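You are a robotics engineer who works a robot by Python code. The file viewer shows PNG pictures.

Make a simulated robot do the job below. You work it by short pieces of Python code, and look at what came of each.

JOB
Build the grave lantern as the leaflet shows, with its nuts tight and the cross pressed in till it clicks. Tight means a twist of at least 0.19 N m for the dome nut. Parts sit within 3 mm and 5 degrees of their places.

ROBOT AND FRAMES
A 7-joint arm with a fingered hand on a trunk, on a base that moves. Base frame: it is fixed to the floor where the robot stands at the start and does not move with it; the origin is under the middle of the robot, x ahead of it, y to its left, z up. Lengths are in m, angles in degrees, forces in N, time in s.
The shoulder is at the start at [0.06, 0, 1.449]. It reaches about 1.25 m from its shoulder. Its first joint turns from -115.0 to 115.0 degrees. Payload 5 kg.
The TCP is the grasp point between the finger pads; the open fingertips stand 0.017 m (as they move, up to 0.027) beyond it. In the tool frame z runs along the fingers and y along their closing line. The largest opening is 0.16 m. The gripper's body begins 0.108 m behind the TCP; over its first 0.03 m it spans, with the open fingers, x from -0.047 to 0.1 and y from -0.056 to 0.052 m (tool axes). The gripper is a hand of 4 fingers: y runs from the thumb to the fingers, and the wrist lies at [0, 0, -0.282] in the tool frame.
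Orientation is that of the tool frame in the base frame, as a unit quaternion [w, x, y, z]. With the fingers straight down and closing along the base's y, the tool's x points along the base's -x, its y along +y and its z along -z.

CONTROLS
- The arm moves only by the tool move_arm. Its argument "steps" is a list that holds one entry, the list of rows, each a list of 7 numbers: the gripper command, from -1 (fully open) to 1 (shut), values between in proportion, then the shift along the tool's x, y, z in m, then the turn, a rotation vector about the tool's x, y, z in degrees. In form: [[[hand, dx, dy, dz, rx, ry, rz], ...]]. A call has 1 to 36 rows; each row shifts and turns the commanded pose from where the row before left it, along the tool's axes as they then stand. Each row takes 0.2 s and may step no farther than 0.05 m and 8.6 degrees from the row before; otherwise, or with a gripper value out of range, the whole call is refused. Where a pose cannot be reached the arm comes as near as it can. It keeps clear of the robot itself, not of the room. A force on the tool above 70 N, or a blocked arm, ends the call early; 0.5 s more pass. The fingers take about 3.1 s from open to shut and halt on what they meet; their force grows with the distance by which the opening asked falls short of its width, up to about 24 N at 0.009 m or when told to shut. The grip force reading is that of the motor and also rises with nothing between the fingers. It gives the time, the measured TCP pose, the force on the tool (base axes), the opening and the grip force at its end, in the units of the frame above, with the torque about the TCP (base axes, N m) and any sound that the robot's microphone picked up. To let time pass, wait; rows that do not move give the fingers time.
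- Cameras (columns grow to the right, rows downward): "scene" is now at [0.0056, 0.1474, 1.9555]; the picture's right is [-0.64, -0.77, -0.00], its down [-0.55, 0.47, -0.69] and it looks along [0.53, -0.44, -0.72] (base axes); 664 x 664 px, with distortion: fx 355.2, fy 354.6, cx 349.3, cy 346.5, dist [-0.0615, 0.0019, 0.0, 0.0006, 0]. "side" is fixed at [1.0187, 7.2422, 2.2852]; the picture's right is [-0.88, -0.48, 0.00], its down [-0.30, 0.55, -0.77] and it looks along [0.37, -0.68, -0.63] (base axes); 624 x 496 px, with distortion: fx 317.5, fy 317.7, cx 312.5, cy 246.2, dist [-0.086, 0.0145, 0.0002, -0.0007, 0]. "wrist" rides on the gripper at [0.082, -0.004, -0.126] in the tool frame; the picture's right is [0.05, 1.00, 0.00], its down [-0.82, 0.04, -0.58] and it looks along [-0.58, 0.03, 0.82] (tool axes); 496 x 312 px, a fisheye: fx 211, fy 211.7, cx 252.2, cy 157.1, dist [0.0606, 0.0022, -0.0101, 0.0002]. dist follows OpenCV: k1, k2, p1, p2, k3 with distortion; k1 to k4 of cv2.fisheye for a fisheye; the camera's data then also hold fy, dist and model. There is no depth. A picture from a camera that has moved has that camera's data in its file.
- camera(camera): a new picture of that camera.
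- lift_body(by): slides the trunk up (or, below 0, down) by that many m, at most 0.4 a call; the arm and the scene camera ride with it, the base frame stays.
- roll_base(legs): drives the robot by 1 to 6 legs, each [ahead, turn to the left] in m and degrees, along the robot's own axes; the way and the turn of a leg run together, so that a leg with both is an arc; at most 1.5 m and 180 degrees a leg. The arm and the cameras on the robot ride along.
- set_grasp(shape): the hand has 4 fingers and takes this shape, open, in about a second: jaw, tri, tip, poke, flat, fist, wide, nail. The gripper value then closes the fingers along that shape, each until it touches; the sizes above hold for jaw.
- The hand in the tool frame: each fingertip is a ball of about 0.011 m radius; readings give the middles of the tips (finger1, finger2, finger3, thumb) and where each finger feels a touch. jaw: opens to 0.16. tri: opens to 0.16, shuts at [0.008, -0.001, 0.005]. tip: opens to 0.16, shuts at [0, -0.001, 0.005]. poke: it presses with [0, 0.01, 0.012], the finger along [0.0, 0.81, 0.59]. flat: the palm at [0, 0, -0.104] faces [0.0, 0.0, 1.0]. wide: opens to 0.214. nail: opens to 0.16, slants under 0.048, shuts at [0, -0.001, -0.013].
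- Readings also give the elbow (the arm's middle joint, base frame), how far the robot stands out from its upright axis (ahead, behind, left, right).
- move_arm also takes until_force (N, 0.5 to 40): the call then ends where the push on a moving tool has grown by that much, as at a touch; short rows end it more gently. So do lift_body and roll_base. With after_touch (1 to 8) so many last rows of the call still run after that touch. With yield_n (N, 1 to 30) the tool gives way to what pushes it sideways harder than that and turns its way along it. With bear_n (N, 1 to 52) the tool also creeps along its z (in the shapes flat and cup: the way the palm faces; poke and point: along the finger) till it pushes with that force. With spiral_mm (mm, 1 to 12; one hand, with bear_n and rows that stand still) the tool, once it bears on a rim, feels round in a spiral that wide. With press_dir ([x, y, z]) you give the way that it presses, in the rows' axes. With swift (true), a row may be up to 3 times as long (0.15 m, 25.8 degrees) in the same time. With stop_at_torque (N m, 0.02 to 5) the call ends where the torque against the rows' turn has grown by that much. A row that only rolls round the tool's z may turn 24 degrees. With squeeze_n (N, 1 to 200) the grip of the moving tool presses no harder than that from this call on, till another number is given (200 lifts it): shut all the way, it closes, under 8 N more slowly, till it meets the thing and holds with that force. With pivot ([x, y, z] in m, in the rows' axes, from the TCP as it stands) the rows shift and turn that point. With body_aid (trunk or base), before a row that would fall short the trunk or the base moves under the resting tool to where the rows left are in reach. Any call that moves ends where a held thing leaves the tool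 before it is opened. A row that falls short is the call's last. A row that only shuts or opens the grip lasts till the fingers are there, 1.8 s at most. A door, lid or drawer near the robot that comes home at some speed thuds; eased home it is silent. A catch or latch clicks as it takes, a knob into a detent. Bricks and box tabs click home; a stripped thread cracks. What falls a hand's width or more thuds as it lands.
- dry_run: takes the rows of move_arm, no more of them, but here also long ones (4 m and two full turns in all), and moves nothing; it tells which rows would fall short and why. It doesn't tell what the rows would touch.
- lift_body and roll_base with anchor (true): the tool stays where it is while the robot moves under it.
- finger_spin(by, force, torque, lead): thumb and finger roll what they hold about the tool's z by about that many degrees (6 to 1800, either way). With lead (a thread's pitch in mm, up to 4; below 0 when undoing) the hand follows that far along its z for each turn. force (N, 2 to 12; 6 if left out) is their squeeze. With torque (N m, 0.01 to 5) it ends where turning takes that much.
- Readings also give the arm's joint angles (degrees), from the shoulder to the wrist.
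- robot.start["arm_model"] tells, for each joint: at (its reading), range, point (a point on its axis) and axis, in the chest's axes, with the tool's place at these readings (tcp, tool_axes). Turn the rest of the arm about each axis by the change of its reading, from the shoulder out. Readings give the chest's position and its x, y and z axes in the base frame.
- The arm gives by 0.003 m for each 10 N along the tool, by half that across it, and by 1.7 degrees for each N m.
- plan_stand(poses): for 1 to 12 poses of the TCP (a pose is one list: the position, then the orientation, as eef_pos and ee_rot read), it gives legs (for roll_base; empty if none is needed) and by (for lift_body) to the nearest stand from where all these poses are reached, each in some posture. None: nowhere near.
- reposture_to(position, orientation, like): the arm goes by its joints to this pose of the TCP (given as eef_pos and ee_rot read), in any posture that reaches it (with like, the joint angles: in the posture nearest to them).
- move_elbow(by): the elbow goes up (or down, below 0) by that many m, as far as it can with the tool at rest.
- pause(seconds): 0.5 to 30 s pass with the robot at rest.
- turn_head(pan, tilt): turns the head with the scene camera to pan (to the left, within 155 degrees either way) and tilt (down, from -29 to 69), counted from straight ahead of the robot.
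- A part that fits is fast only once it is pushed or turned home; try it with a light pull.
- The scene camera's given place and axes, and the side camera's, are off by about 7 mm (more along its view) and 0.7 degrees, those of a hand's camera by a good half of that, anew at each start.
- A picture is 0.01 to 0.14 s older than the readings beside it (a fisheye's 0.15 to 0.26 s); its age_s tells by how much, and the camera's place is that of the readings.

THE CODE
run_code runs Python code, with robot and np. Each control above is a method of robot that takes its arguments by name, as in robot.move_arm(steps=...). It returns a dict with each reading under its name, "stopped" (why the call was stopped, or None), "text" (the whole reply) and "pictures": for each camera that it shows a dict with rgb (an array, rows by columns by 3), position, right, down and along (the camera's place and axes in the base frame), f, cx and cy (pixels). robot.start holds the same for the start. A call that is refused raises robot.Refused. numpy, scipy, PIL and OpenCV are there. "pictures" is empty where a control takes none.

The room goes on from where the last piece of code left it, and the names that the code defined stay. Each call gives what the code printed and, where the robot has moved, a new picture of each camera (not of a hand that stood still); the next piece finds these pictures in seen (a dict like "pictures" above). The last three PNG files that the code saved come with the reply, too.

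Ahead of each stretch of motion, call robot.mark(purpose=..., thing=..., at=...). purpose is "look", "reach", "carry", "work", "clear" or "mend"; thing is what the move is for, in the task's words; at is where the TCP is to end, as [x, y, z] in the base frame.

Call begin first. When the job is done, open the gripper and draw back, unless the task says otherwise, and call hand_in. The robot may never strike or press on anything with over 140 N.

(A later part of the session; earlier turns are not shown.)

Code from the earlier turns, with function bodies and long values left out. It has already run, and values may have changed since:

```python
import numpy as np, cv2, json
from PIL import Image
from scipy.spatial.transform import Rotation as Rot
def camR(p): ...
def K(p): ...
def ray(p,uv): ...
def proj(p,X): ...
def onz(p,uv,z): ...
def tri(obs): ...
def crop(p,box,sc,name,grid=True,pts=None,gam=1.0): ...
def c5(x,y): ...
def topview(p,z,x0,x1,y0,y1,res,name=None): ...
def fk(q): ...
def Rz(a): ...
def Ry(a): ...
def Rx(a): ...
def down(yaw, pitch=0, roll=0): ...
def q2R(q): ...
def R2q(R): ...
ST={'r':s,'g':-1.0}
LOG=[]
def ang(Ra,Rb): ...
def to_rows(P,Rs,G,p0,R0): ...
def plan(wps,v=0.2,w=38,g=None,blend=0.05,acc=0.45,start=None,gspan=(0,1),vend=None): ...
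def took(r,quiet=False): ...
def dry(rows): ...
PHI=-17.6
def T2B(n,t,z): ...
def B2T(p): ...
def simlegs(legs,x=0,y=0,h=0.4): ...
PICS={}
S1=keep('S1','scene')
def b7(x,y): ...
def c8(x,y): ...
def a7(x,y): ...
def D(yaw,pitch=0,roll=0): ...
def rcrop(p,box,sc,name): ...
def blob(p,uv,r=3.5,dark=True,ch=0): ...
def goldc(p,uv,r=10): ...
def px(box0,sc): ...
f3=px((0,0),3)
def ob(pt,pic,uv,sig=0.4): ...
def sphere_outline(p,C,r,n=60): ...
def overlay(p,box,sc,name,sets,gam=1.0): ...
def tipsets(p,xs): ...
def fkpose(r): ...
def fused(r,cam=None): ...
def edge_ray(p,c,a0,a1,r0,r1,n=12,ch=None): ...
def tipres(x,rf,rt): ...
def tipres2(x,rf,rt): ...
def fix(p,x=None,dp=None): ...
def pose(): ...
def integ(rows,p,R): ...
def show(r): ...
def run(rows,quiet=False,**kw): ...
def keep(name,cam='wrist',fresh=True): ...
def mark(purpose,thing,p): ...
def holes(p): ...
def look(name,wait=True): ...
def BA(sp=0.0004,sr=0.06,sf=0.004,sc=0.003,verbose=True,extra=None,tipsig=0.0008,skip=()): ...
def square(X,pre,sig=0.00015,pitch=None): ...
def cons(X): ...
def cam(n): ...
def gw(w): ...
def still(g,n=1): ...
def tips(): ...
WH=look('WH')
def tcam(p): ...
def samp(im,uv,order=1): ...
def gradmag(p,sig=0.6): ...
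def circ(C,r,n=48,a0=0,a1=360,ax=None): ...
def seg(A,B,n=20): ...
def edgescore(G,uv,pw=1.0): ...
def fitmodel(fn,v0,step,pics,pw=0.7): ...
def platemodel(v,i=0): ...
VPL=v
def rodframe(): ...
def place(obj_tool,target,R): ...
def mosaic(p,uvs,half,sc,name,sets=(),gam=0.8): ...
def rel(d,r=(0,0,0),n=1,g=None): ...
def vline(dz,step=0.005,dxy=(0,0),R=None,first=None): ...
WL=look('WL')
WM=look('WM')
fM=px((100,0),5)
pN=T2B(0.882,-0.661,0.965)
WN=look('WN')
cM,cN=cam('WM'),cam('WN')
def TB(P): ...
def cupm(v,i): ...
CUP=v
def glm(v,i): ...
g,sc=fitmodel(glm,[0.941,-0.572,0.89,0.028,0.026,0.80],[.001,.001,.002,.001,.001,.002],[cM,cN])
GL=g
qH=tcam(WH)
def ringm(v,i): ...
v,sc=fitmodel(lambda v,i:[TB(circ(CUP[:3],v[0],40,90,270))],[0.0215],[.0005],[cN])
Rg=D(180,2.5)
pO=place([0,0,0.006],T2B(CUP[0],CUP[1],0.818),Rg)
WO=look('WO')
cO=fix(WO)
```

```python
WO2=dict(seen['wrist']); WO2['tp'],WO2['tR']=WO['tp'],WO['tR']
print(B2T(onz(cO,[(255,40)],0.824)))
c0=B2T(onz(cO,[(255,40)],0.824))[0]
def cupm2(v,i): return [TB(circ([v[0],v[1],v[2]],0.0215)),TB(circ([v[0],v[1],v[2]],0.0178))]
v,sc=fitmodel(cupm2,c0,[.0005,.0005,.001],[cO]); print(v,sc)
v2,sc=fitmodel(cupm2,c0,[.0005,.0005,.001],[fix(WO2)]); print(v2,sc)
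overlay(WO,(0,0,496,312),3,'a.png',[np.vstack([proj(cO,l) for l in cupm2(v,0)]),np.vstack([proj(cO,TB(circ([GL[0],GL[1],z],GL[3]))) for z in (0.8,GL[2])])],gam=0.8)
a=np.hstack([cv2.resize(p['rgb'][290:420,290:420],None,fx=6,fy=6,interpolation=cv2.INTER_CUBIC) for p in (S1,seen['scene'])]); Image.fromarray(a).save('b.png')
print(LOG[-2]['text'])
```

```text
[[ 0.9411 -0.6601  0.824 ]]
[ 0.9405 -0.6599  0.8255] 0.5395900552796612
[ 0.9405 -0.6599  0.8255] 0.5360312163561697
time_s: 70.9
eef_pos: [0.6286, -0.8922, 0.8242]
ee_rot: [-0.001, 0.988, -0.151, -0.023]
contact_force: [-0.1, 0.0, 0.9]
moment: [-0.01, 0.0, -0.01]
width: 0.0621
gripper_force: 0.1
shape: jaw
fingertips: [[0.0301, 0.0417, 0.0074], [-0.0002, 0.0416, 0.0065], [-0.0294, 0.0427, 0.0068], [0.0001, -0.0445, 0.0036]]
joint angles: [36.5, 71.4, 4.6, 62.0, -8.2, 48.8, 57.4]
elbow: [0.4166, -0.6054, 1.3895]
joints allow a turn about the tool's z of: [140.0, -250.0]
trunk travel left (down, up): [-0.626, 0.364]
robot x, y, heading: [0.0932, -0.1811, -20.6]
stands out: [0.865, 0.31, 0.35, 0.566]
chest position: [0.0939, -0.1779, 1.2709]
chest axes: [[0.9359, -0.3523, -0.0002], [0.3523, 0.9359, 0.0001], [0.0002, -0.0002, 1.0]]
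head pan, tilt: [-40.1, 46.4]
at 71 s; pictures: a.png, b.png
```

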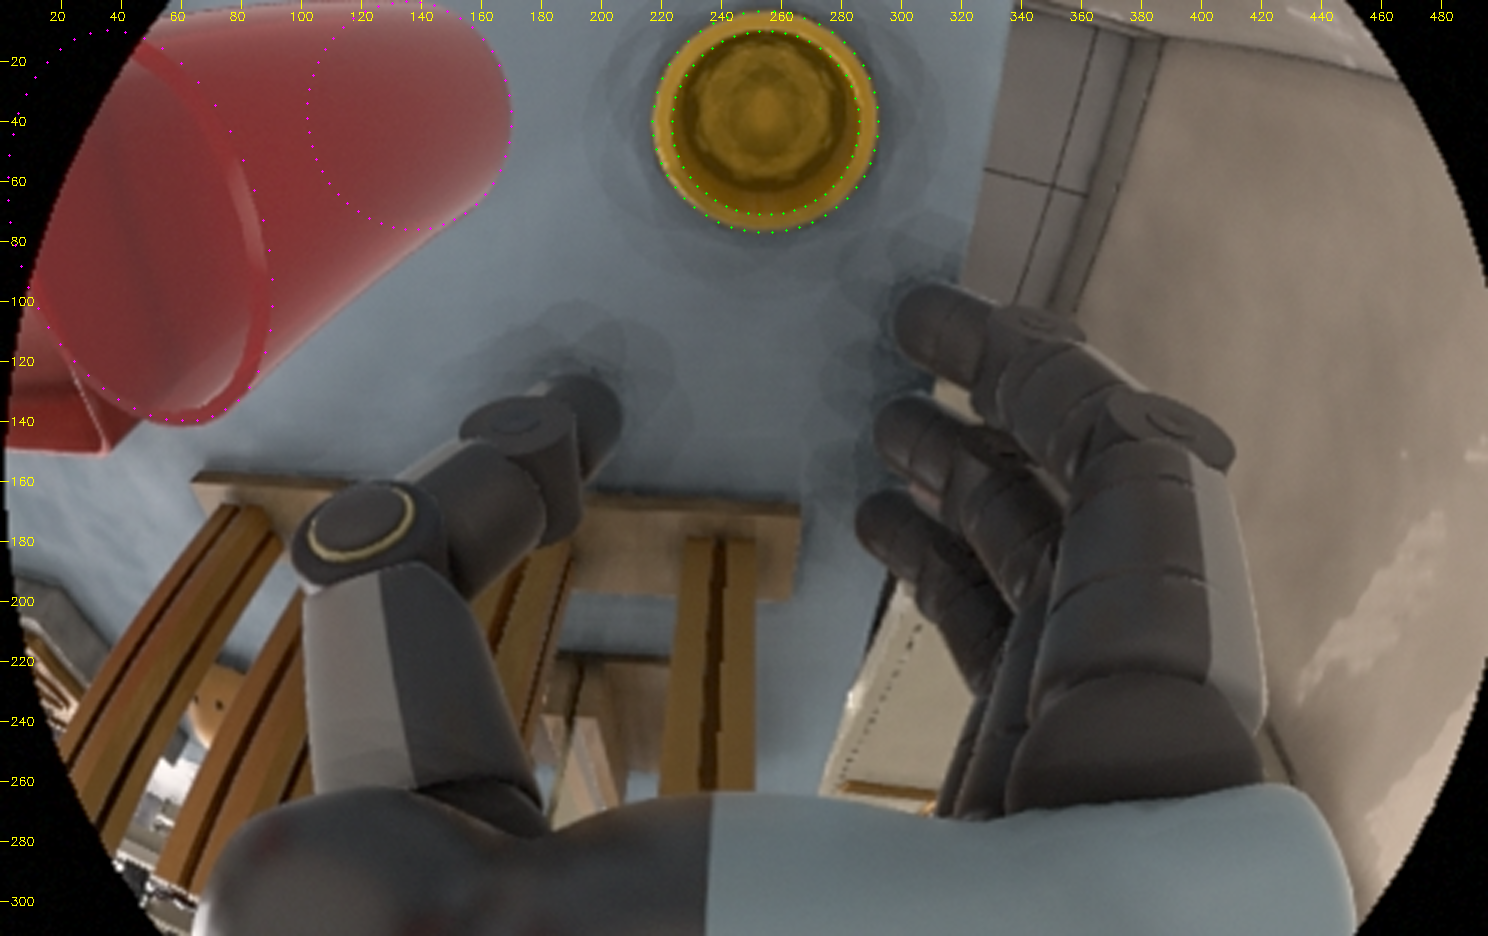

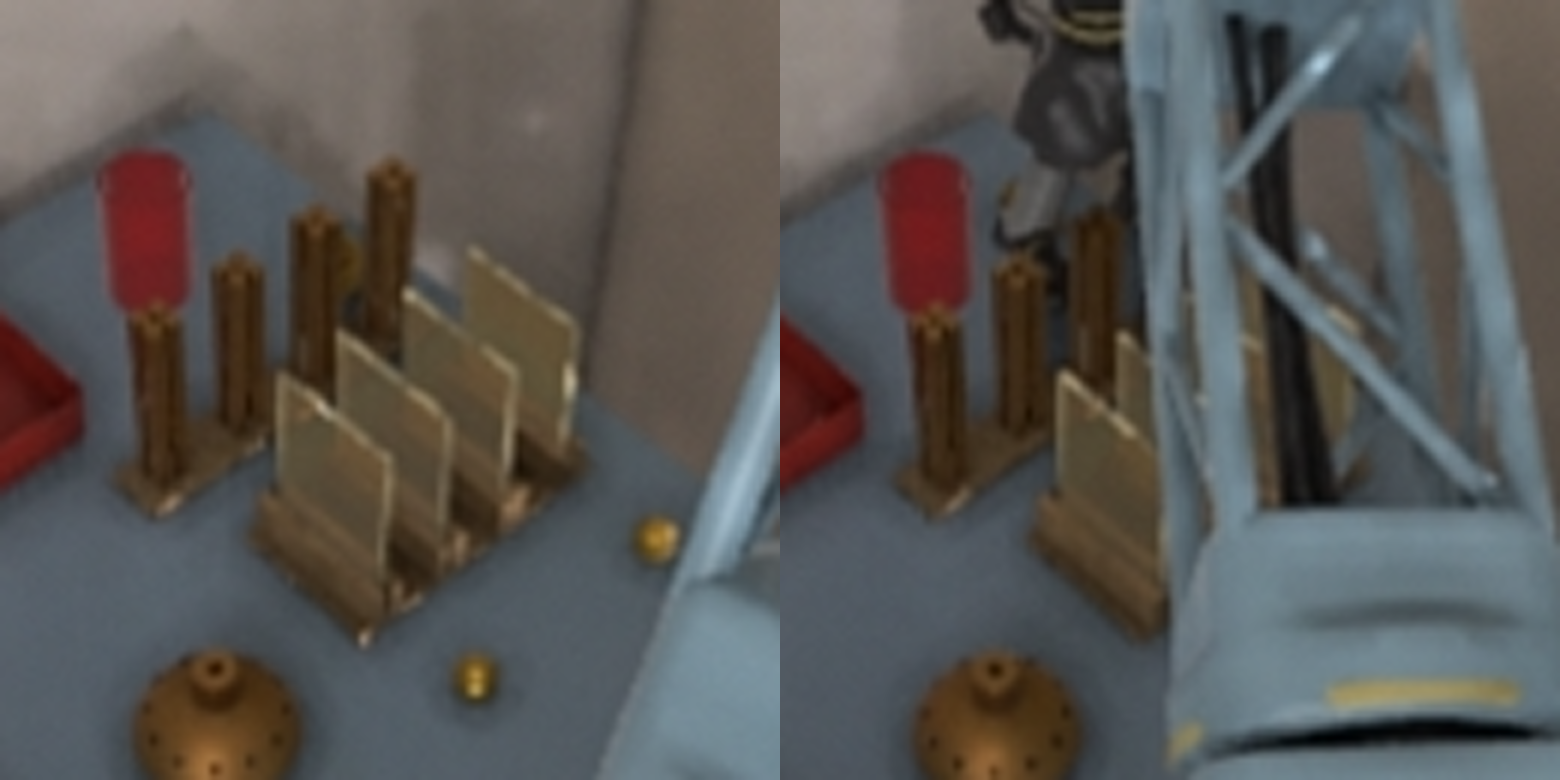

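```python
CUP=np.array([0.9405,-0.660,0.8245,0.0178])
Rg=D(270); pO=place([0,0,0.006],T2B(CUP[0],CUP[1],0.8185),Rg); pP=pO+[0,0,0.05]
rows=plan([(T2B(0.882,-0.661,0.905),D(180,2)),(T2B(0.915,-0.661,0.93),D(200)),(T2B(0.9405,-0.66,0.925),D(268)),(pP,Rg)],v=0.18,w=38,acc=0.35,blend=0.025)
t=robot.dry_run(steps=[rows])['text']; print(len(rows),t)
if t.startswith('every'):
    mark('mend','candle cup, which stands at a new place',pP)
    run(rows); WP=look('WP'); cP=fix(WP)
    v,sc=fitmodel(cupm2,CUP[:3],[.0005,.0005,.001],[cP]); print(v,sc)
    overlay(WP,(150,20,350,190),7,'a.png',[np.vstack([proj(cP,l) for l in cupm2(v,0)])],gam=0.8)
```

```text
19 every row is in reach
fingertips at the last pose, as now bent (base frame): [[0.745, -0.898, 0.868], [0.736, -0.926, 0.868], [0.727, -0.955, 0.868], [0.654, -0.9, 0.871]]
t 75.7 ntz [ 0.94   -0.6599  0.8746] ypr [-89.92  -0.1   -0.12] F [0.  0.3 0. ] M [-0.03  0.01 -0.01] w 0.0621 gf 0.0 q [40.8, 75.1, 22.2, 49.7, -25.1, 59.2, -24.3]  
[ 0.9414 -0.6596  0.8248] 0.5322010202711731
at 76 s; pictures: scene, wrist, side, a.png
```

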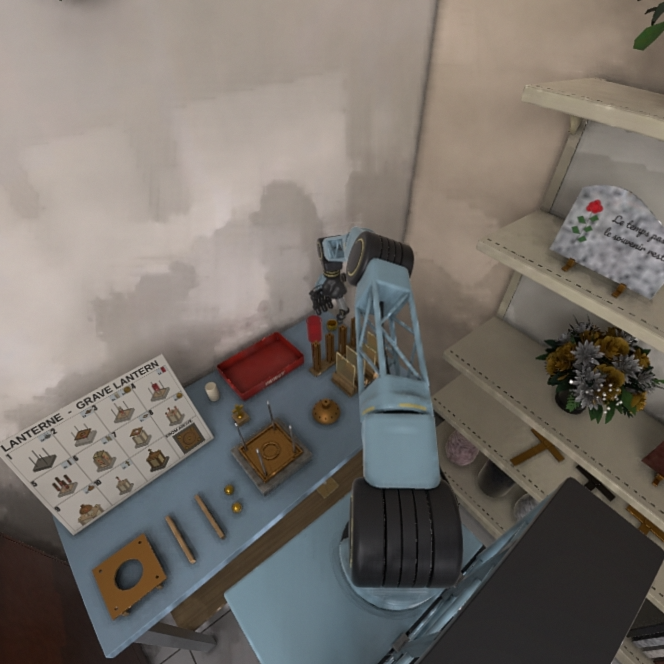

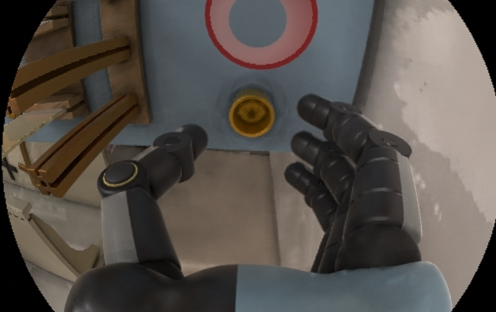

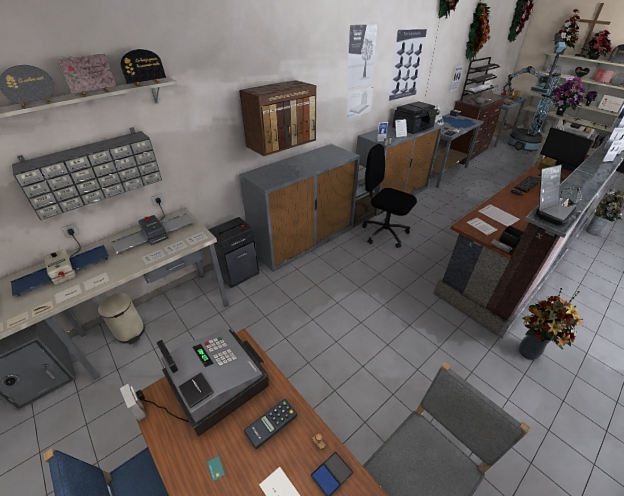

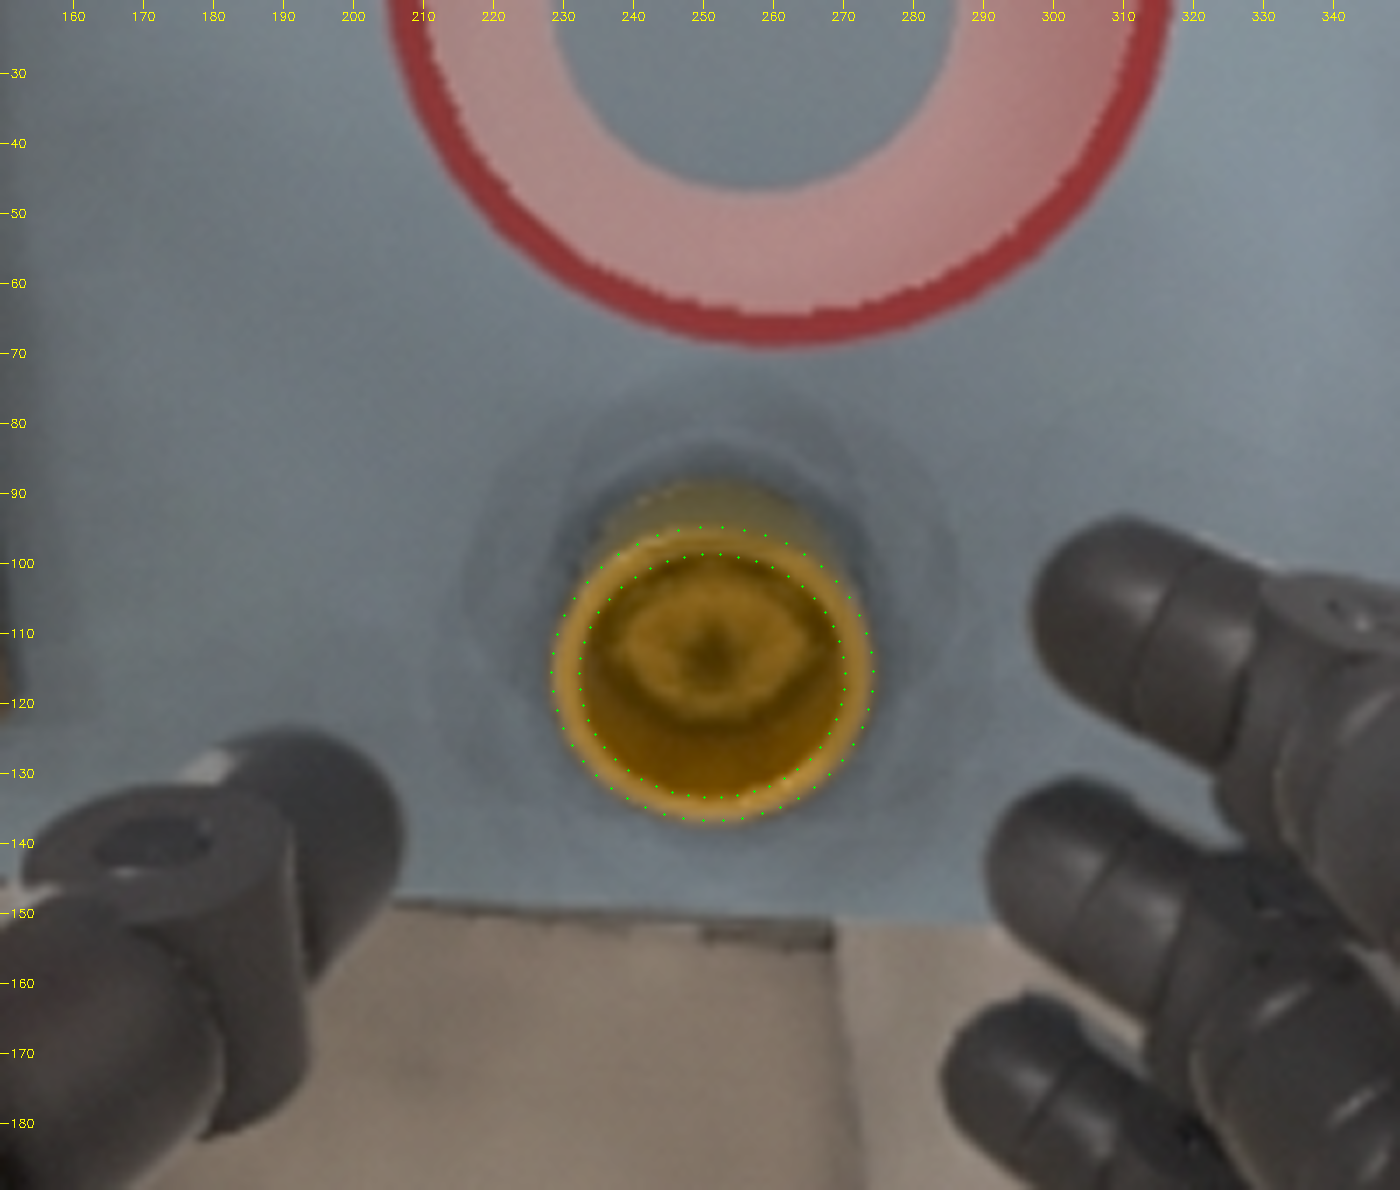

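```python
pO=T2B(0.9412,-0.6597,0.8232)
mark('reach','candle cup',pO)
run(plan([(pO,D(270))],v=0.1,acc=0.25))
q=look('tmp',False); v,sc=fitmodel(cupm2,[0.9412,-0.6597,0.8248],[.0005,.0005,.001],[fix(q)]); print(v,sc)
if sc>0.35 and np.linalg.norm(v[:2]-[0.9412,-0.6597])<0.003:
    run(still(gw(0.032)),squeeze_n=15); tips()
WQ=look('WQ'); show(ST['r']); crop(WQ,(150,70,350,200),7,'a.png',gam=0.8)
```

```text
t 77.8 ntz [ 0.9415 -0.66    0.8234] ypr [-89.99   0.05   0.08] F [ 0.   0.2 -0.4] M [ 0.04 -0.03  0.  ] w 0.0621 gf 0.0 q [40.6, 79.9, 23.0, 46.7, -27.2, 57.1, -23.9]  
[ 0.9409 -0.6598  0.8254] 0.5707925333390267
t 79.1 ntz [ 0.9419 -0.6603  0.8237] ypr [-89.99   0.11   0.21] F [ 0.  -0.1  0.5] M [-0.02 -0.04  0.01] w 0.0344 gf 11.3 q [40.6, 79.8, 23.0, 46.8, -27.2, 57.0, -23.9]  
   | mean force: [-0.25, 0.24, 0.13]
   | touch: [-, [-0.0006, 0.0257, 0.0061], -, [0.0012, -0.0184, 0.0038]]
tips [[0.0306, 0.0214, 0.0047], [-0.0002, 0.0325, 0.0061], [-0.0302, 0.0209, 0.0048], [0.0005, -0.0282, 0.003]] {'touch': [None, [-0.0006, 0.0257, 0.0061], None, [0.0012, -0.0184, 0.0038]]}
t 79.6 ntz [ 0.942  -0.6603  0.8239] ypr [-90.01   0.15   0.3 ] F [ 0.7  1.1 -0.3] M [-0.   -0.03  0.  ] w 0.034 gf 5.8 q [40.6, 79.8, 23.0, 46.8, -27.2, 57.0, -23.9]  
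   | mean force: [-0.21, 0.01, 0.14]
   | touch: [-, [-0.0003, 0.0252, 0.0066], -, [0.0013, -0.018, 0.0043]]
at 80 s; pictures: scene, wrist, side, a.png
```

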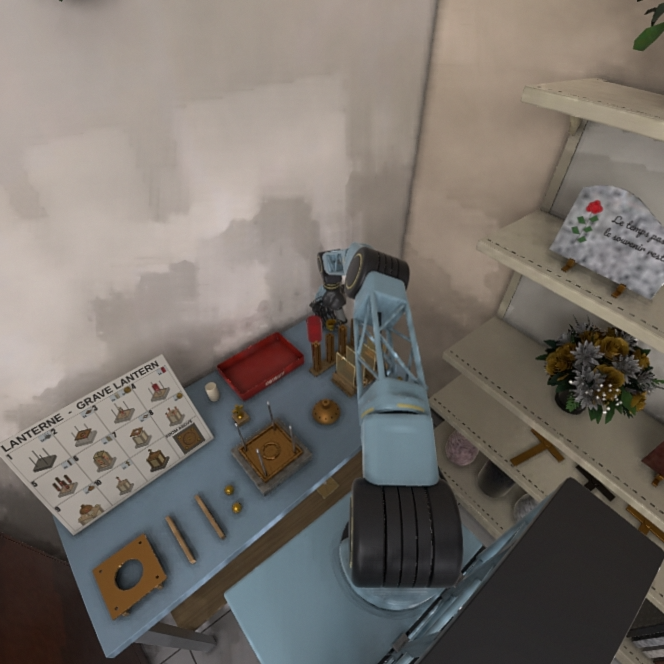

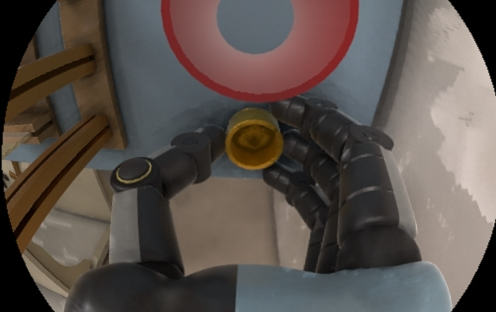

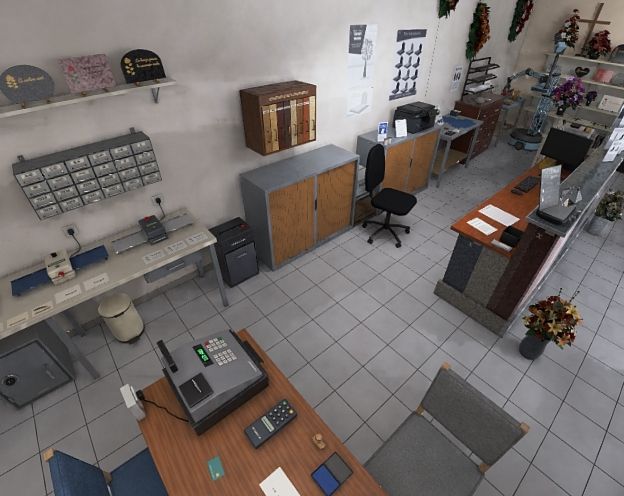

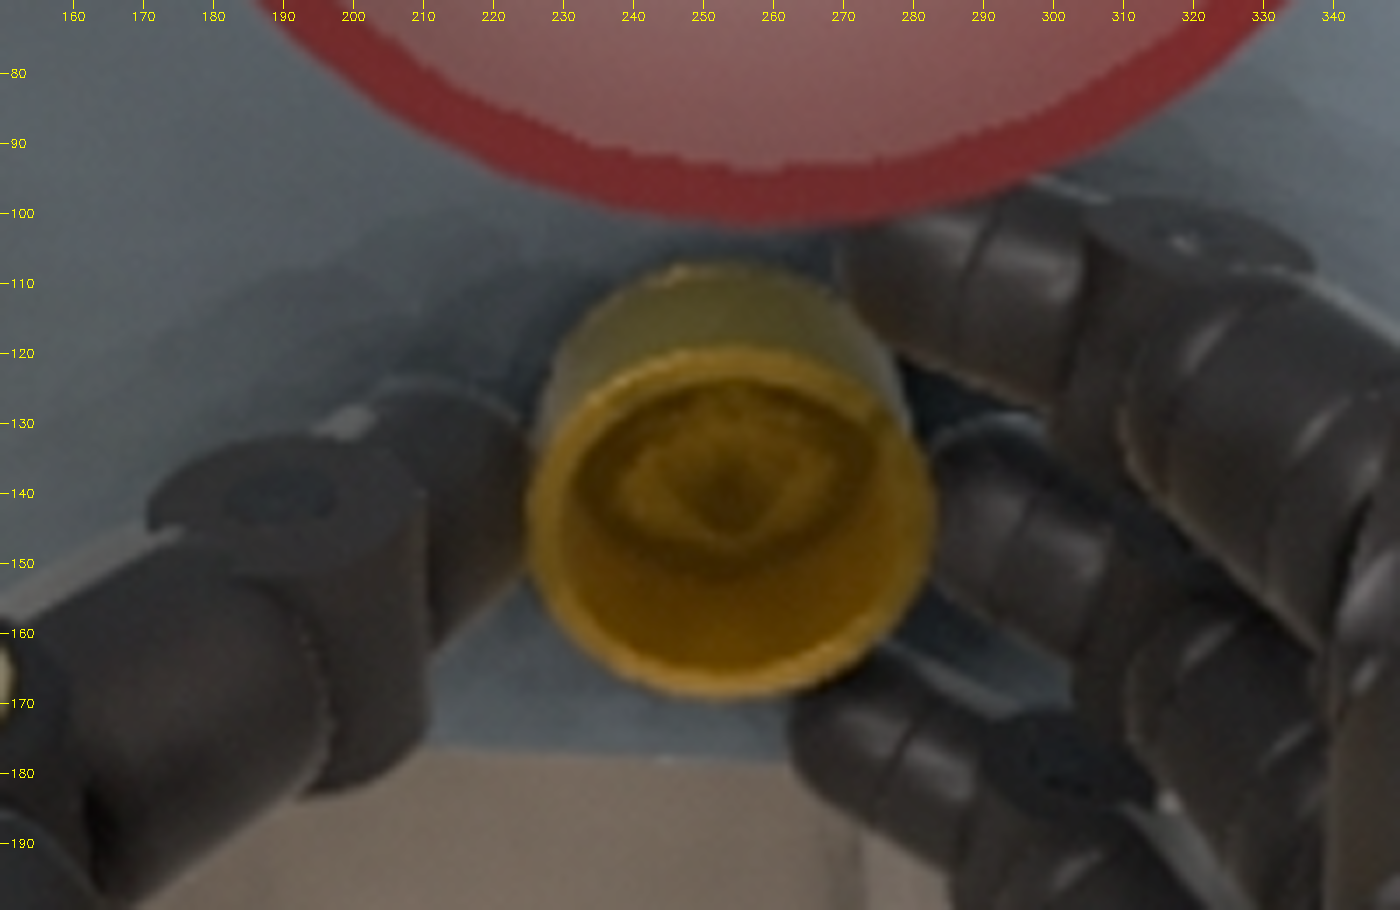

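```python
BA(verbose=False,extra=cons); RCn,RYaw=rodframe(); print(RCn,RYaw)
pR=T2B(RCn[0]-0.003,RCn[1],0.885)
mark('carry','candle cup',pR)
run(still(gw(0.02)),squeeze_n=20); tips()
p0,R0=pose()
rows=plan([(T2B(0.93,-0.66,0.93),None),(T2B(0.86,-0.52,1.0),None),(T2B(0.70,-0.24,1.035),None),(T2B(RCn[0]-0.003,RCn[1],1.025),D(270+RYaw))],v=0.22,acc=0.35,blend=0.07)
run(rows); WR=look('WR'); tips(); crop(WR,(150,10,350,200),7,'a.png',gam=0.8)
```

```text
cost 43.3 n 256 cal mm [ 0.44  1.8  -6.04] +- [0.41 0.48 0.49] deg [ 0.02  0.13 -0.56] +- [0.17 0.16 0.11] f,c [ 0.0017 -0.0016 -0.0004] [0.0023 0.0027 0.0026]
[ 0.6407 -0.1649  0.9799] 0.28421884909237355
t 80.3 ntz [ 0.9419 -0.6602  0.8238] ypr [-90.     0.15   0.28] F [-0.4  0.4  1.9] M [-0.   -0.03  0.01] w 0.032 gf 20.9 q [40.6, 79.8, 23.0, 46.9, -27.2, 57.0, -23.9]  
   | mean force: [-0.29, 0.06, 0.43]
   | touch: [-, [0.0003, 0.0266, 0.0076], -, [0.0008, -0.0169, 0.0038]]
tips [[0.031, 0.0185, 0.0033], [0.0002, 0.0339, 0.0063], [-0.0304, 0.0179, 0.0024], [0.0004, -0.0256, 0.0026]] {'touch': [None, [0.0003, 0.0266, 0.0076], None, [0.0008, -0.0169, 0.0038]]}
t 84.7 ntz [ 0.638  -0.164   1.0272] ypr [-89.97   0.15  -0.02] F [-0.4 -0.5 -0.6] M [-0.    0.01 -0.01] w 0.03 gf 19.6 q [21.2, 23.3, 24.4, 136.5, -24.0, 24.0, 20.5]  
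   | touch: [-, [0.001, 0.0262, 0.007], -, [0.0008, -0.0168, 0.0044]]
tips [[0.0299, 0.0157, 0.0031], [0.0002, 0.0339, 0.0063], [-0.0302, 0.0158, 0.0031], [0.0005, -0.0255, 0.004]] {'touch': [None, [0.001, 0.0258, 0.0078], None, [0.0013, -0.0172, 0.004]]}
at 85 s; pictures: scene, wrist, side, a.png
```

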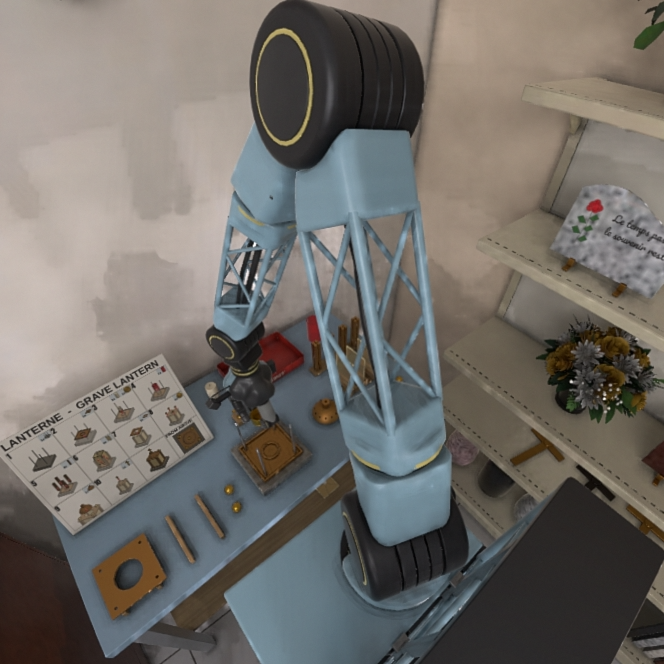

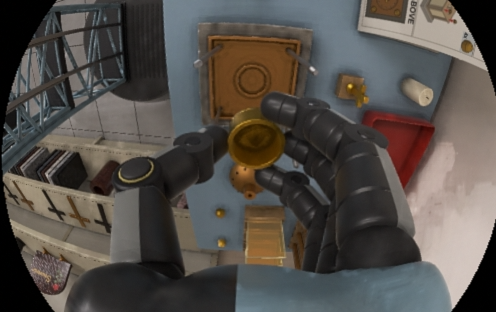

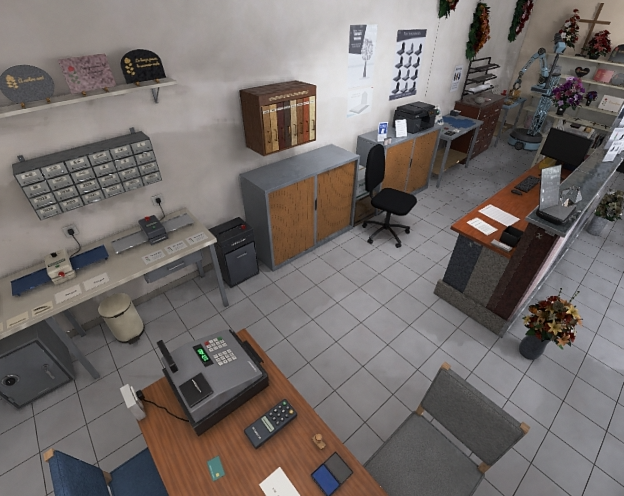

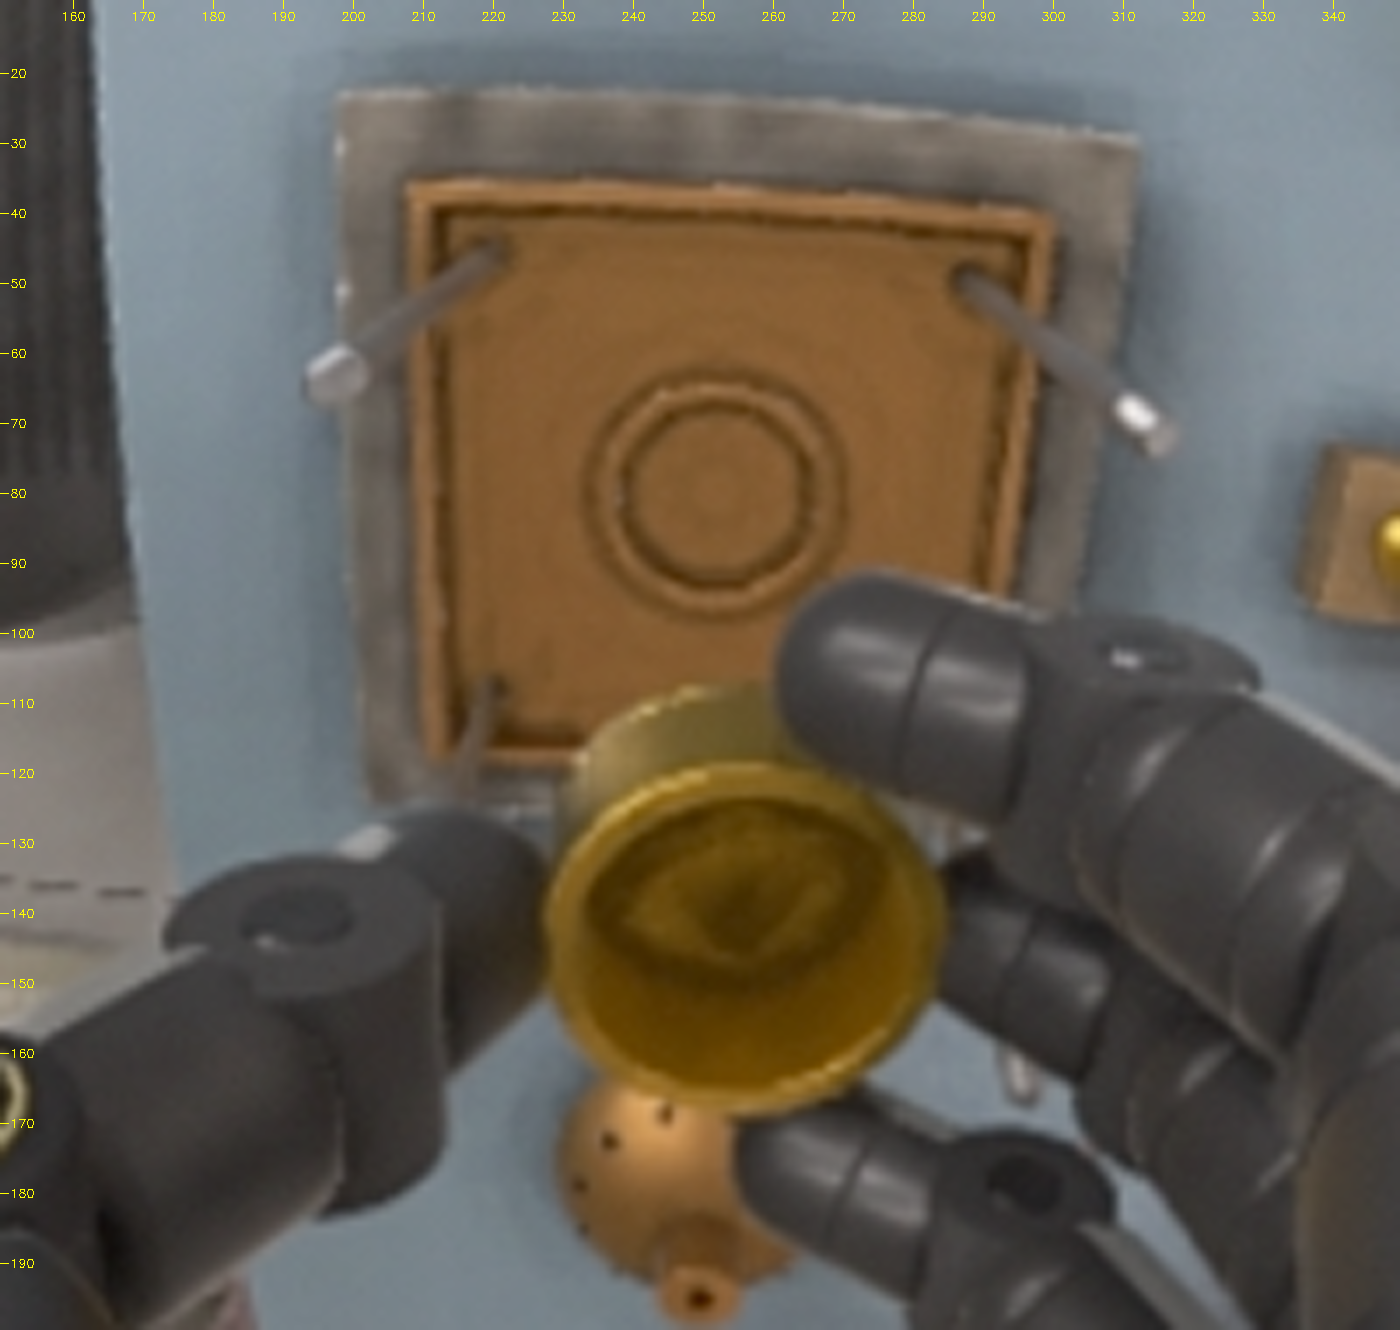

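```python
def cupt(v,i=0):
    x,y,z,rx,ry=v; R=Rot.from_rotvec([rx,ry,0]).as_matrix(); o=np.array([x,y,z])
    return [o+l@R.T for l in (circ([0,0,0],0.0215,48,60,400),circ([0,0,0],0.0178,48),circ([0,0,0.0245],0.0215,20,-70,10))]
qR=tcam(WR); vc,sc=fitmodel(cupt,[0.0005,0.0045,-0.001,0,0],[.0005,.0005,.001,.02,.02],[qR]); print(vc[:3]*1e3,np.degrees(vc[3:]),sc)
def platew(v,i=0,z=0.8305):
    n,t,yaw,z=v; R=Rz(np.degrees(yaw)); o=np.array([n,t,z]); L=[circ([0,0,0.0050],0.0255,40),circ([0,0,0.0050],0.0219,40)]
    for ww in (.0659,.0616):
        c=[[ww,ww,.0075],[ww,-ww,.0075],[-ww,-ww,.0075],[-ww,ww,.0075]]
        for k in range(4): L.append(seg(c[k],c[(k+1)%4],30))
    return [TB(o+l@R.T) for l in L]
for n in ('WL','WR'):
    v,sc=fitmodel(platew,[RCn[0],RCn[1],0.005,0.8325],[.0005,.0005,.005,.001],[fix(PICS[n])]); print(n,v,np.degrees(v[2]),sc)
PL,sc=fitmodel(platew,[RCn[0],RCn[1],0.005,0.8325],[.0005,.0005,.005,.001],[fix(WL),fix(WR)]); print(PL)
overlay(WR,(190,20,320,180),9,'a.png',[np.vstack([proj(qR,l) for l in cupt(vc)]),np.vstack([proj(fix(WR),l) for l in platew(PL)])],gam=0.8)
```

```text
[-0.9143  5.2904  1.0508] [ 3.2802 -2.1872] 0.4508228144562209
WL [ 0.6408 -0.1654  0.0123  0.8333] 0.7051144969402925 0.45053039546911255
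WR [ 0.6409 -0.1656  0.0139  0.8334] 0.7973331636848107 0.3905510659947874
[ 0.6408 -0.1655  0.0123  0.8334]
at 85 s; pictures: a.png
```

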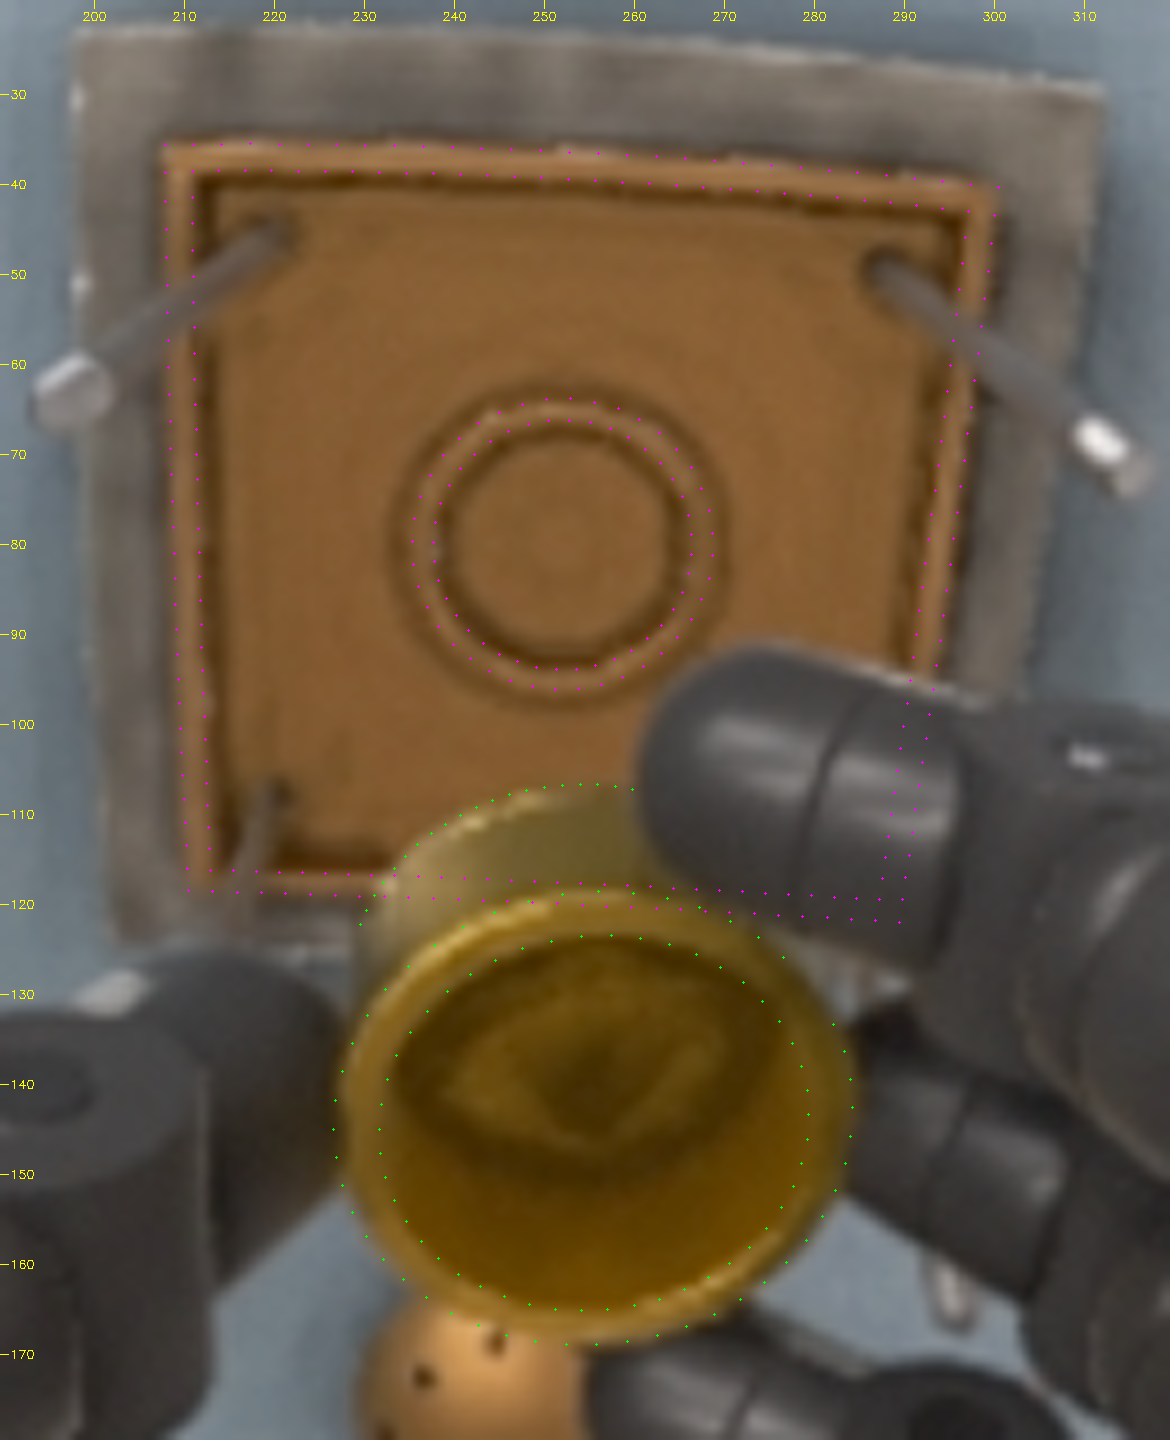

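```python
def cupt2(v,i=0):
    x,y,ro,rx,ry=v; R=Rot.from_rotvec([rx,ry,0]).as_matrix(); o=np.array([x,y,-0.001])
    return [o+l@R.T for l in (circ([0,0,0],ro,48,60,400),circ([0,0,0],ro-0.0036,48),circ([0,0,0.0245],ro,20,-80,10))]
vc,sc=fitmodel(cupt2,[0.0005,0.005,0.0212,0.03,0],[.0005,.0005,.0003,.02,.02],[qR]); print(vc[:3]*1e3,np.degrees(vc[3:]),sc)
vq,sc=fitmodel(cupt2,[0.0005,0.004,0.0212,0.03,0],[.0005,.0005,.0003,.02,.02],[tcam(WQ)]); print(vq[:3]*1e3,np.degrees(vq[3:]),sc)
Rc=Rot.from_rotvec([vc[3],vc[4],0]).as_matrix(); bot=np.array([vc[0],vc[1],-0.001])+Rc@[0,0,0.0245]; print(bot)
Rt=D(270+RYaw)@Rx(-2.0)
pS=place(bot,T2B(PL[0],PL[1],0.8435),Rt); print(B2T(pS))
mark('carry','candle cup',pS)
run(plan([(pS+[0,0,0.09],Rt),(pS,Rt)],v=0.12,acc=0.25))
WS=look('WS'); show(ST['r']); cS=fix(WS)
v,sc=fitmodel(lambda v,i:platew([v[0],v[1],v[2],v[3]])[2:],PL,[.0005,.0005,.005,.001],[cS]); print(v,sc); PLS=v
vs,sc=fitmodel(cupt2,vc,[.0005,.0005,.0003,.02,.02],[tcam(WS)]); print(vs[:3]*1e3,np.degrees(vs[3:]),sc)
overlay(WS,(160,30,340,200),8,'a.png',[np.vstack([proj(tcam(WS),l) for l in cupt2(vs)]),np.vstack([proj(cS,l) for l in platew(PLS)])],gam=0.8)
```

```text
[ 0.3879  5.2266 21.0936] [ 3.0102 -2.207 ] 0.44694554976876927
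[-0.1393  3.9951 21.3475] [ 2.5838 -2.2142] 0.4551187089305637
[-0.0006  0.0039  0.0234]
[ 0.6361 -0.1649  0.8668]
t 87.7 ntz [ 0.636 -0.165  0.866] ypr [-89.61  -0.07   1.9 ] F [-0.6 -0.1 -2.3] M [-0.01 -0.   -0.04] w 0.0282 gf 20.0 q [-0.5, 43.0, -0.3, 135.8, -33.8, -0.8, 30.6]  
   | touch: [-, [0.0013, 0.0265, 0.0067], -, [0.0014, -0.0168, 0.0041]]
t 88.2 ntz [ 0.6359 -0.1654  0.8657] ypr [-89.62  -0.1    1.84] F [ 0.7  1.3 -1.9] M [-0.01  0.01 -0.01] w 0.0282 gf 20.0 q [-0.5, 43.0, -0.4, 135.8, -33.8, -0.8, 30.7]  
   | mean force: [-0.21, 0.07, -1.04]
   | touch: [-, [0.0018, 0.0251, 0.0063], -, [0.0012, -0.0168, 0.0043]]
[ 0.6404 -0.166   0.012   0.834 ] 0.33881073931942074
[ 0.6367  4.836  21.1083] [ 3.3862 -3.02  ] 0.561842246549663
at 88 s; pictures: scene, wrist, side, a.png
```

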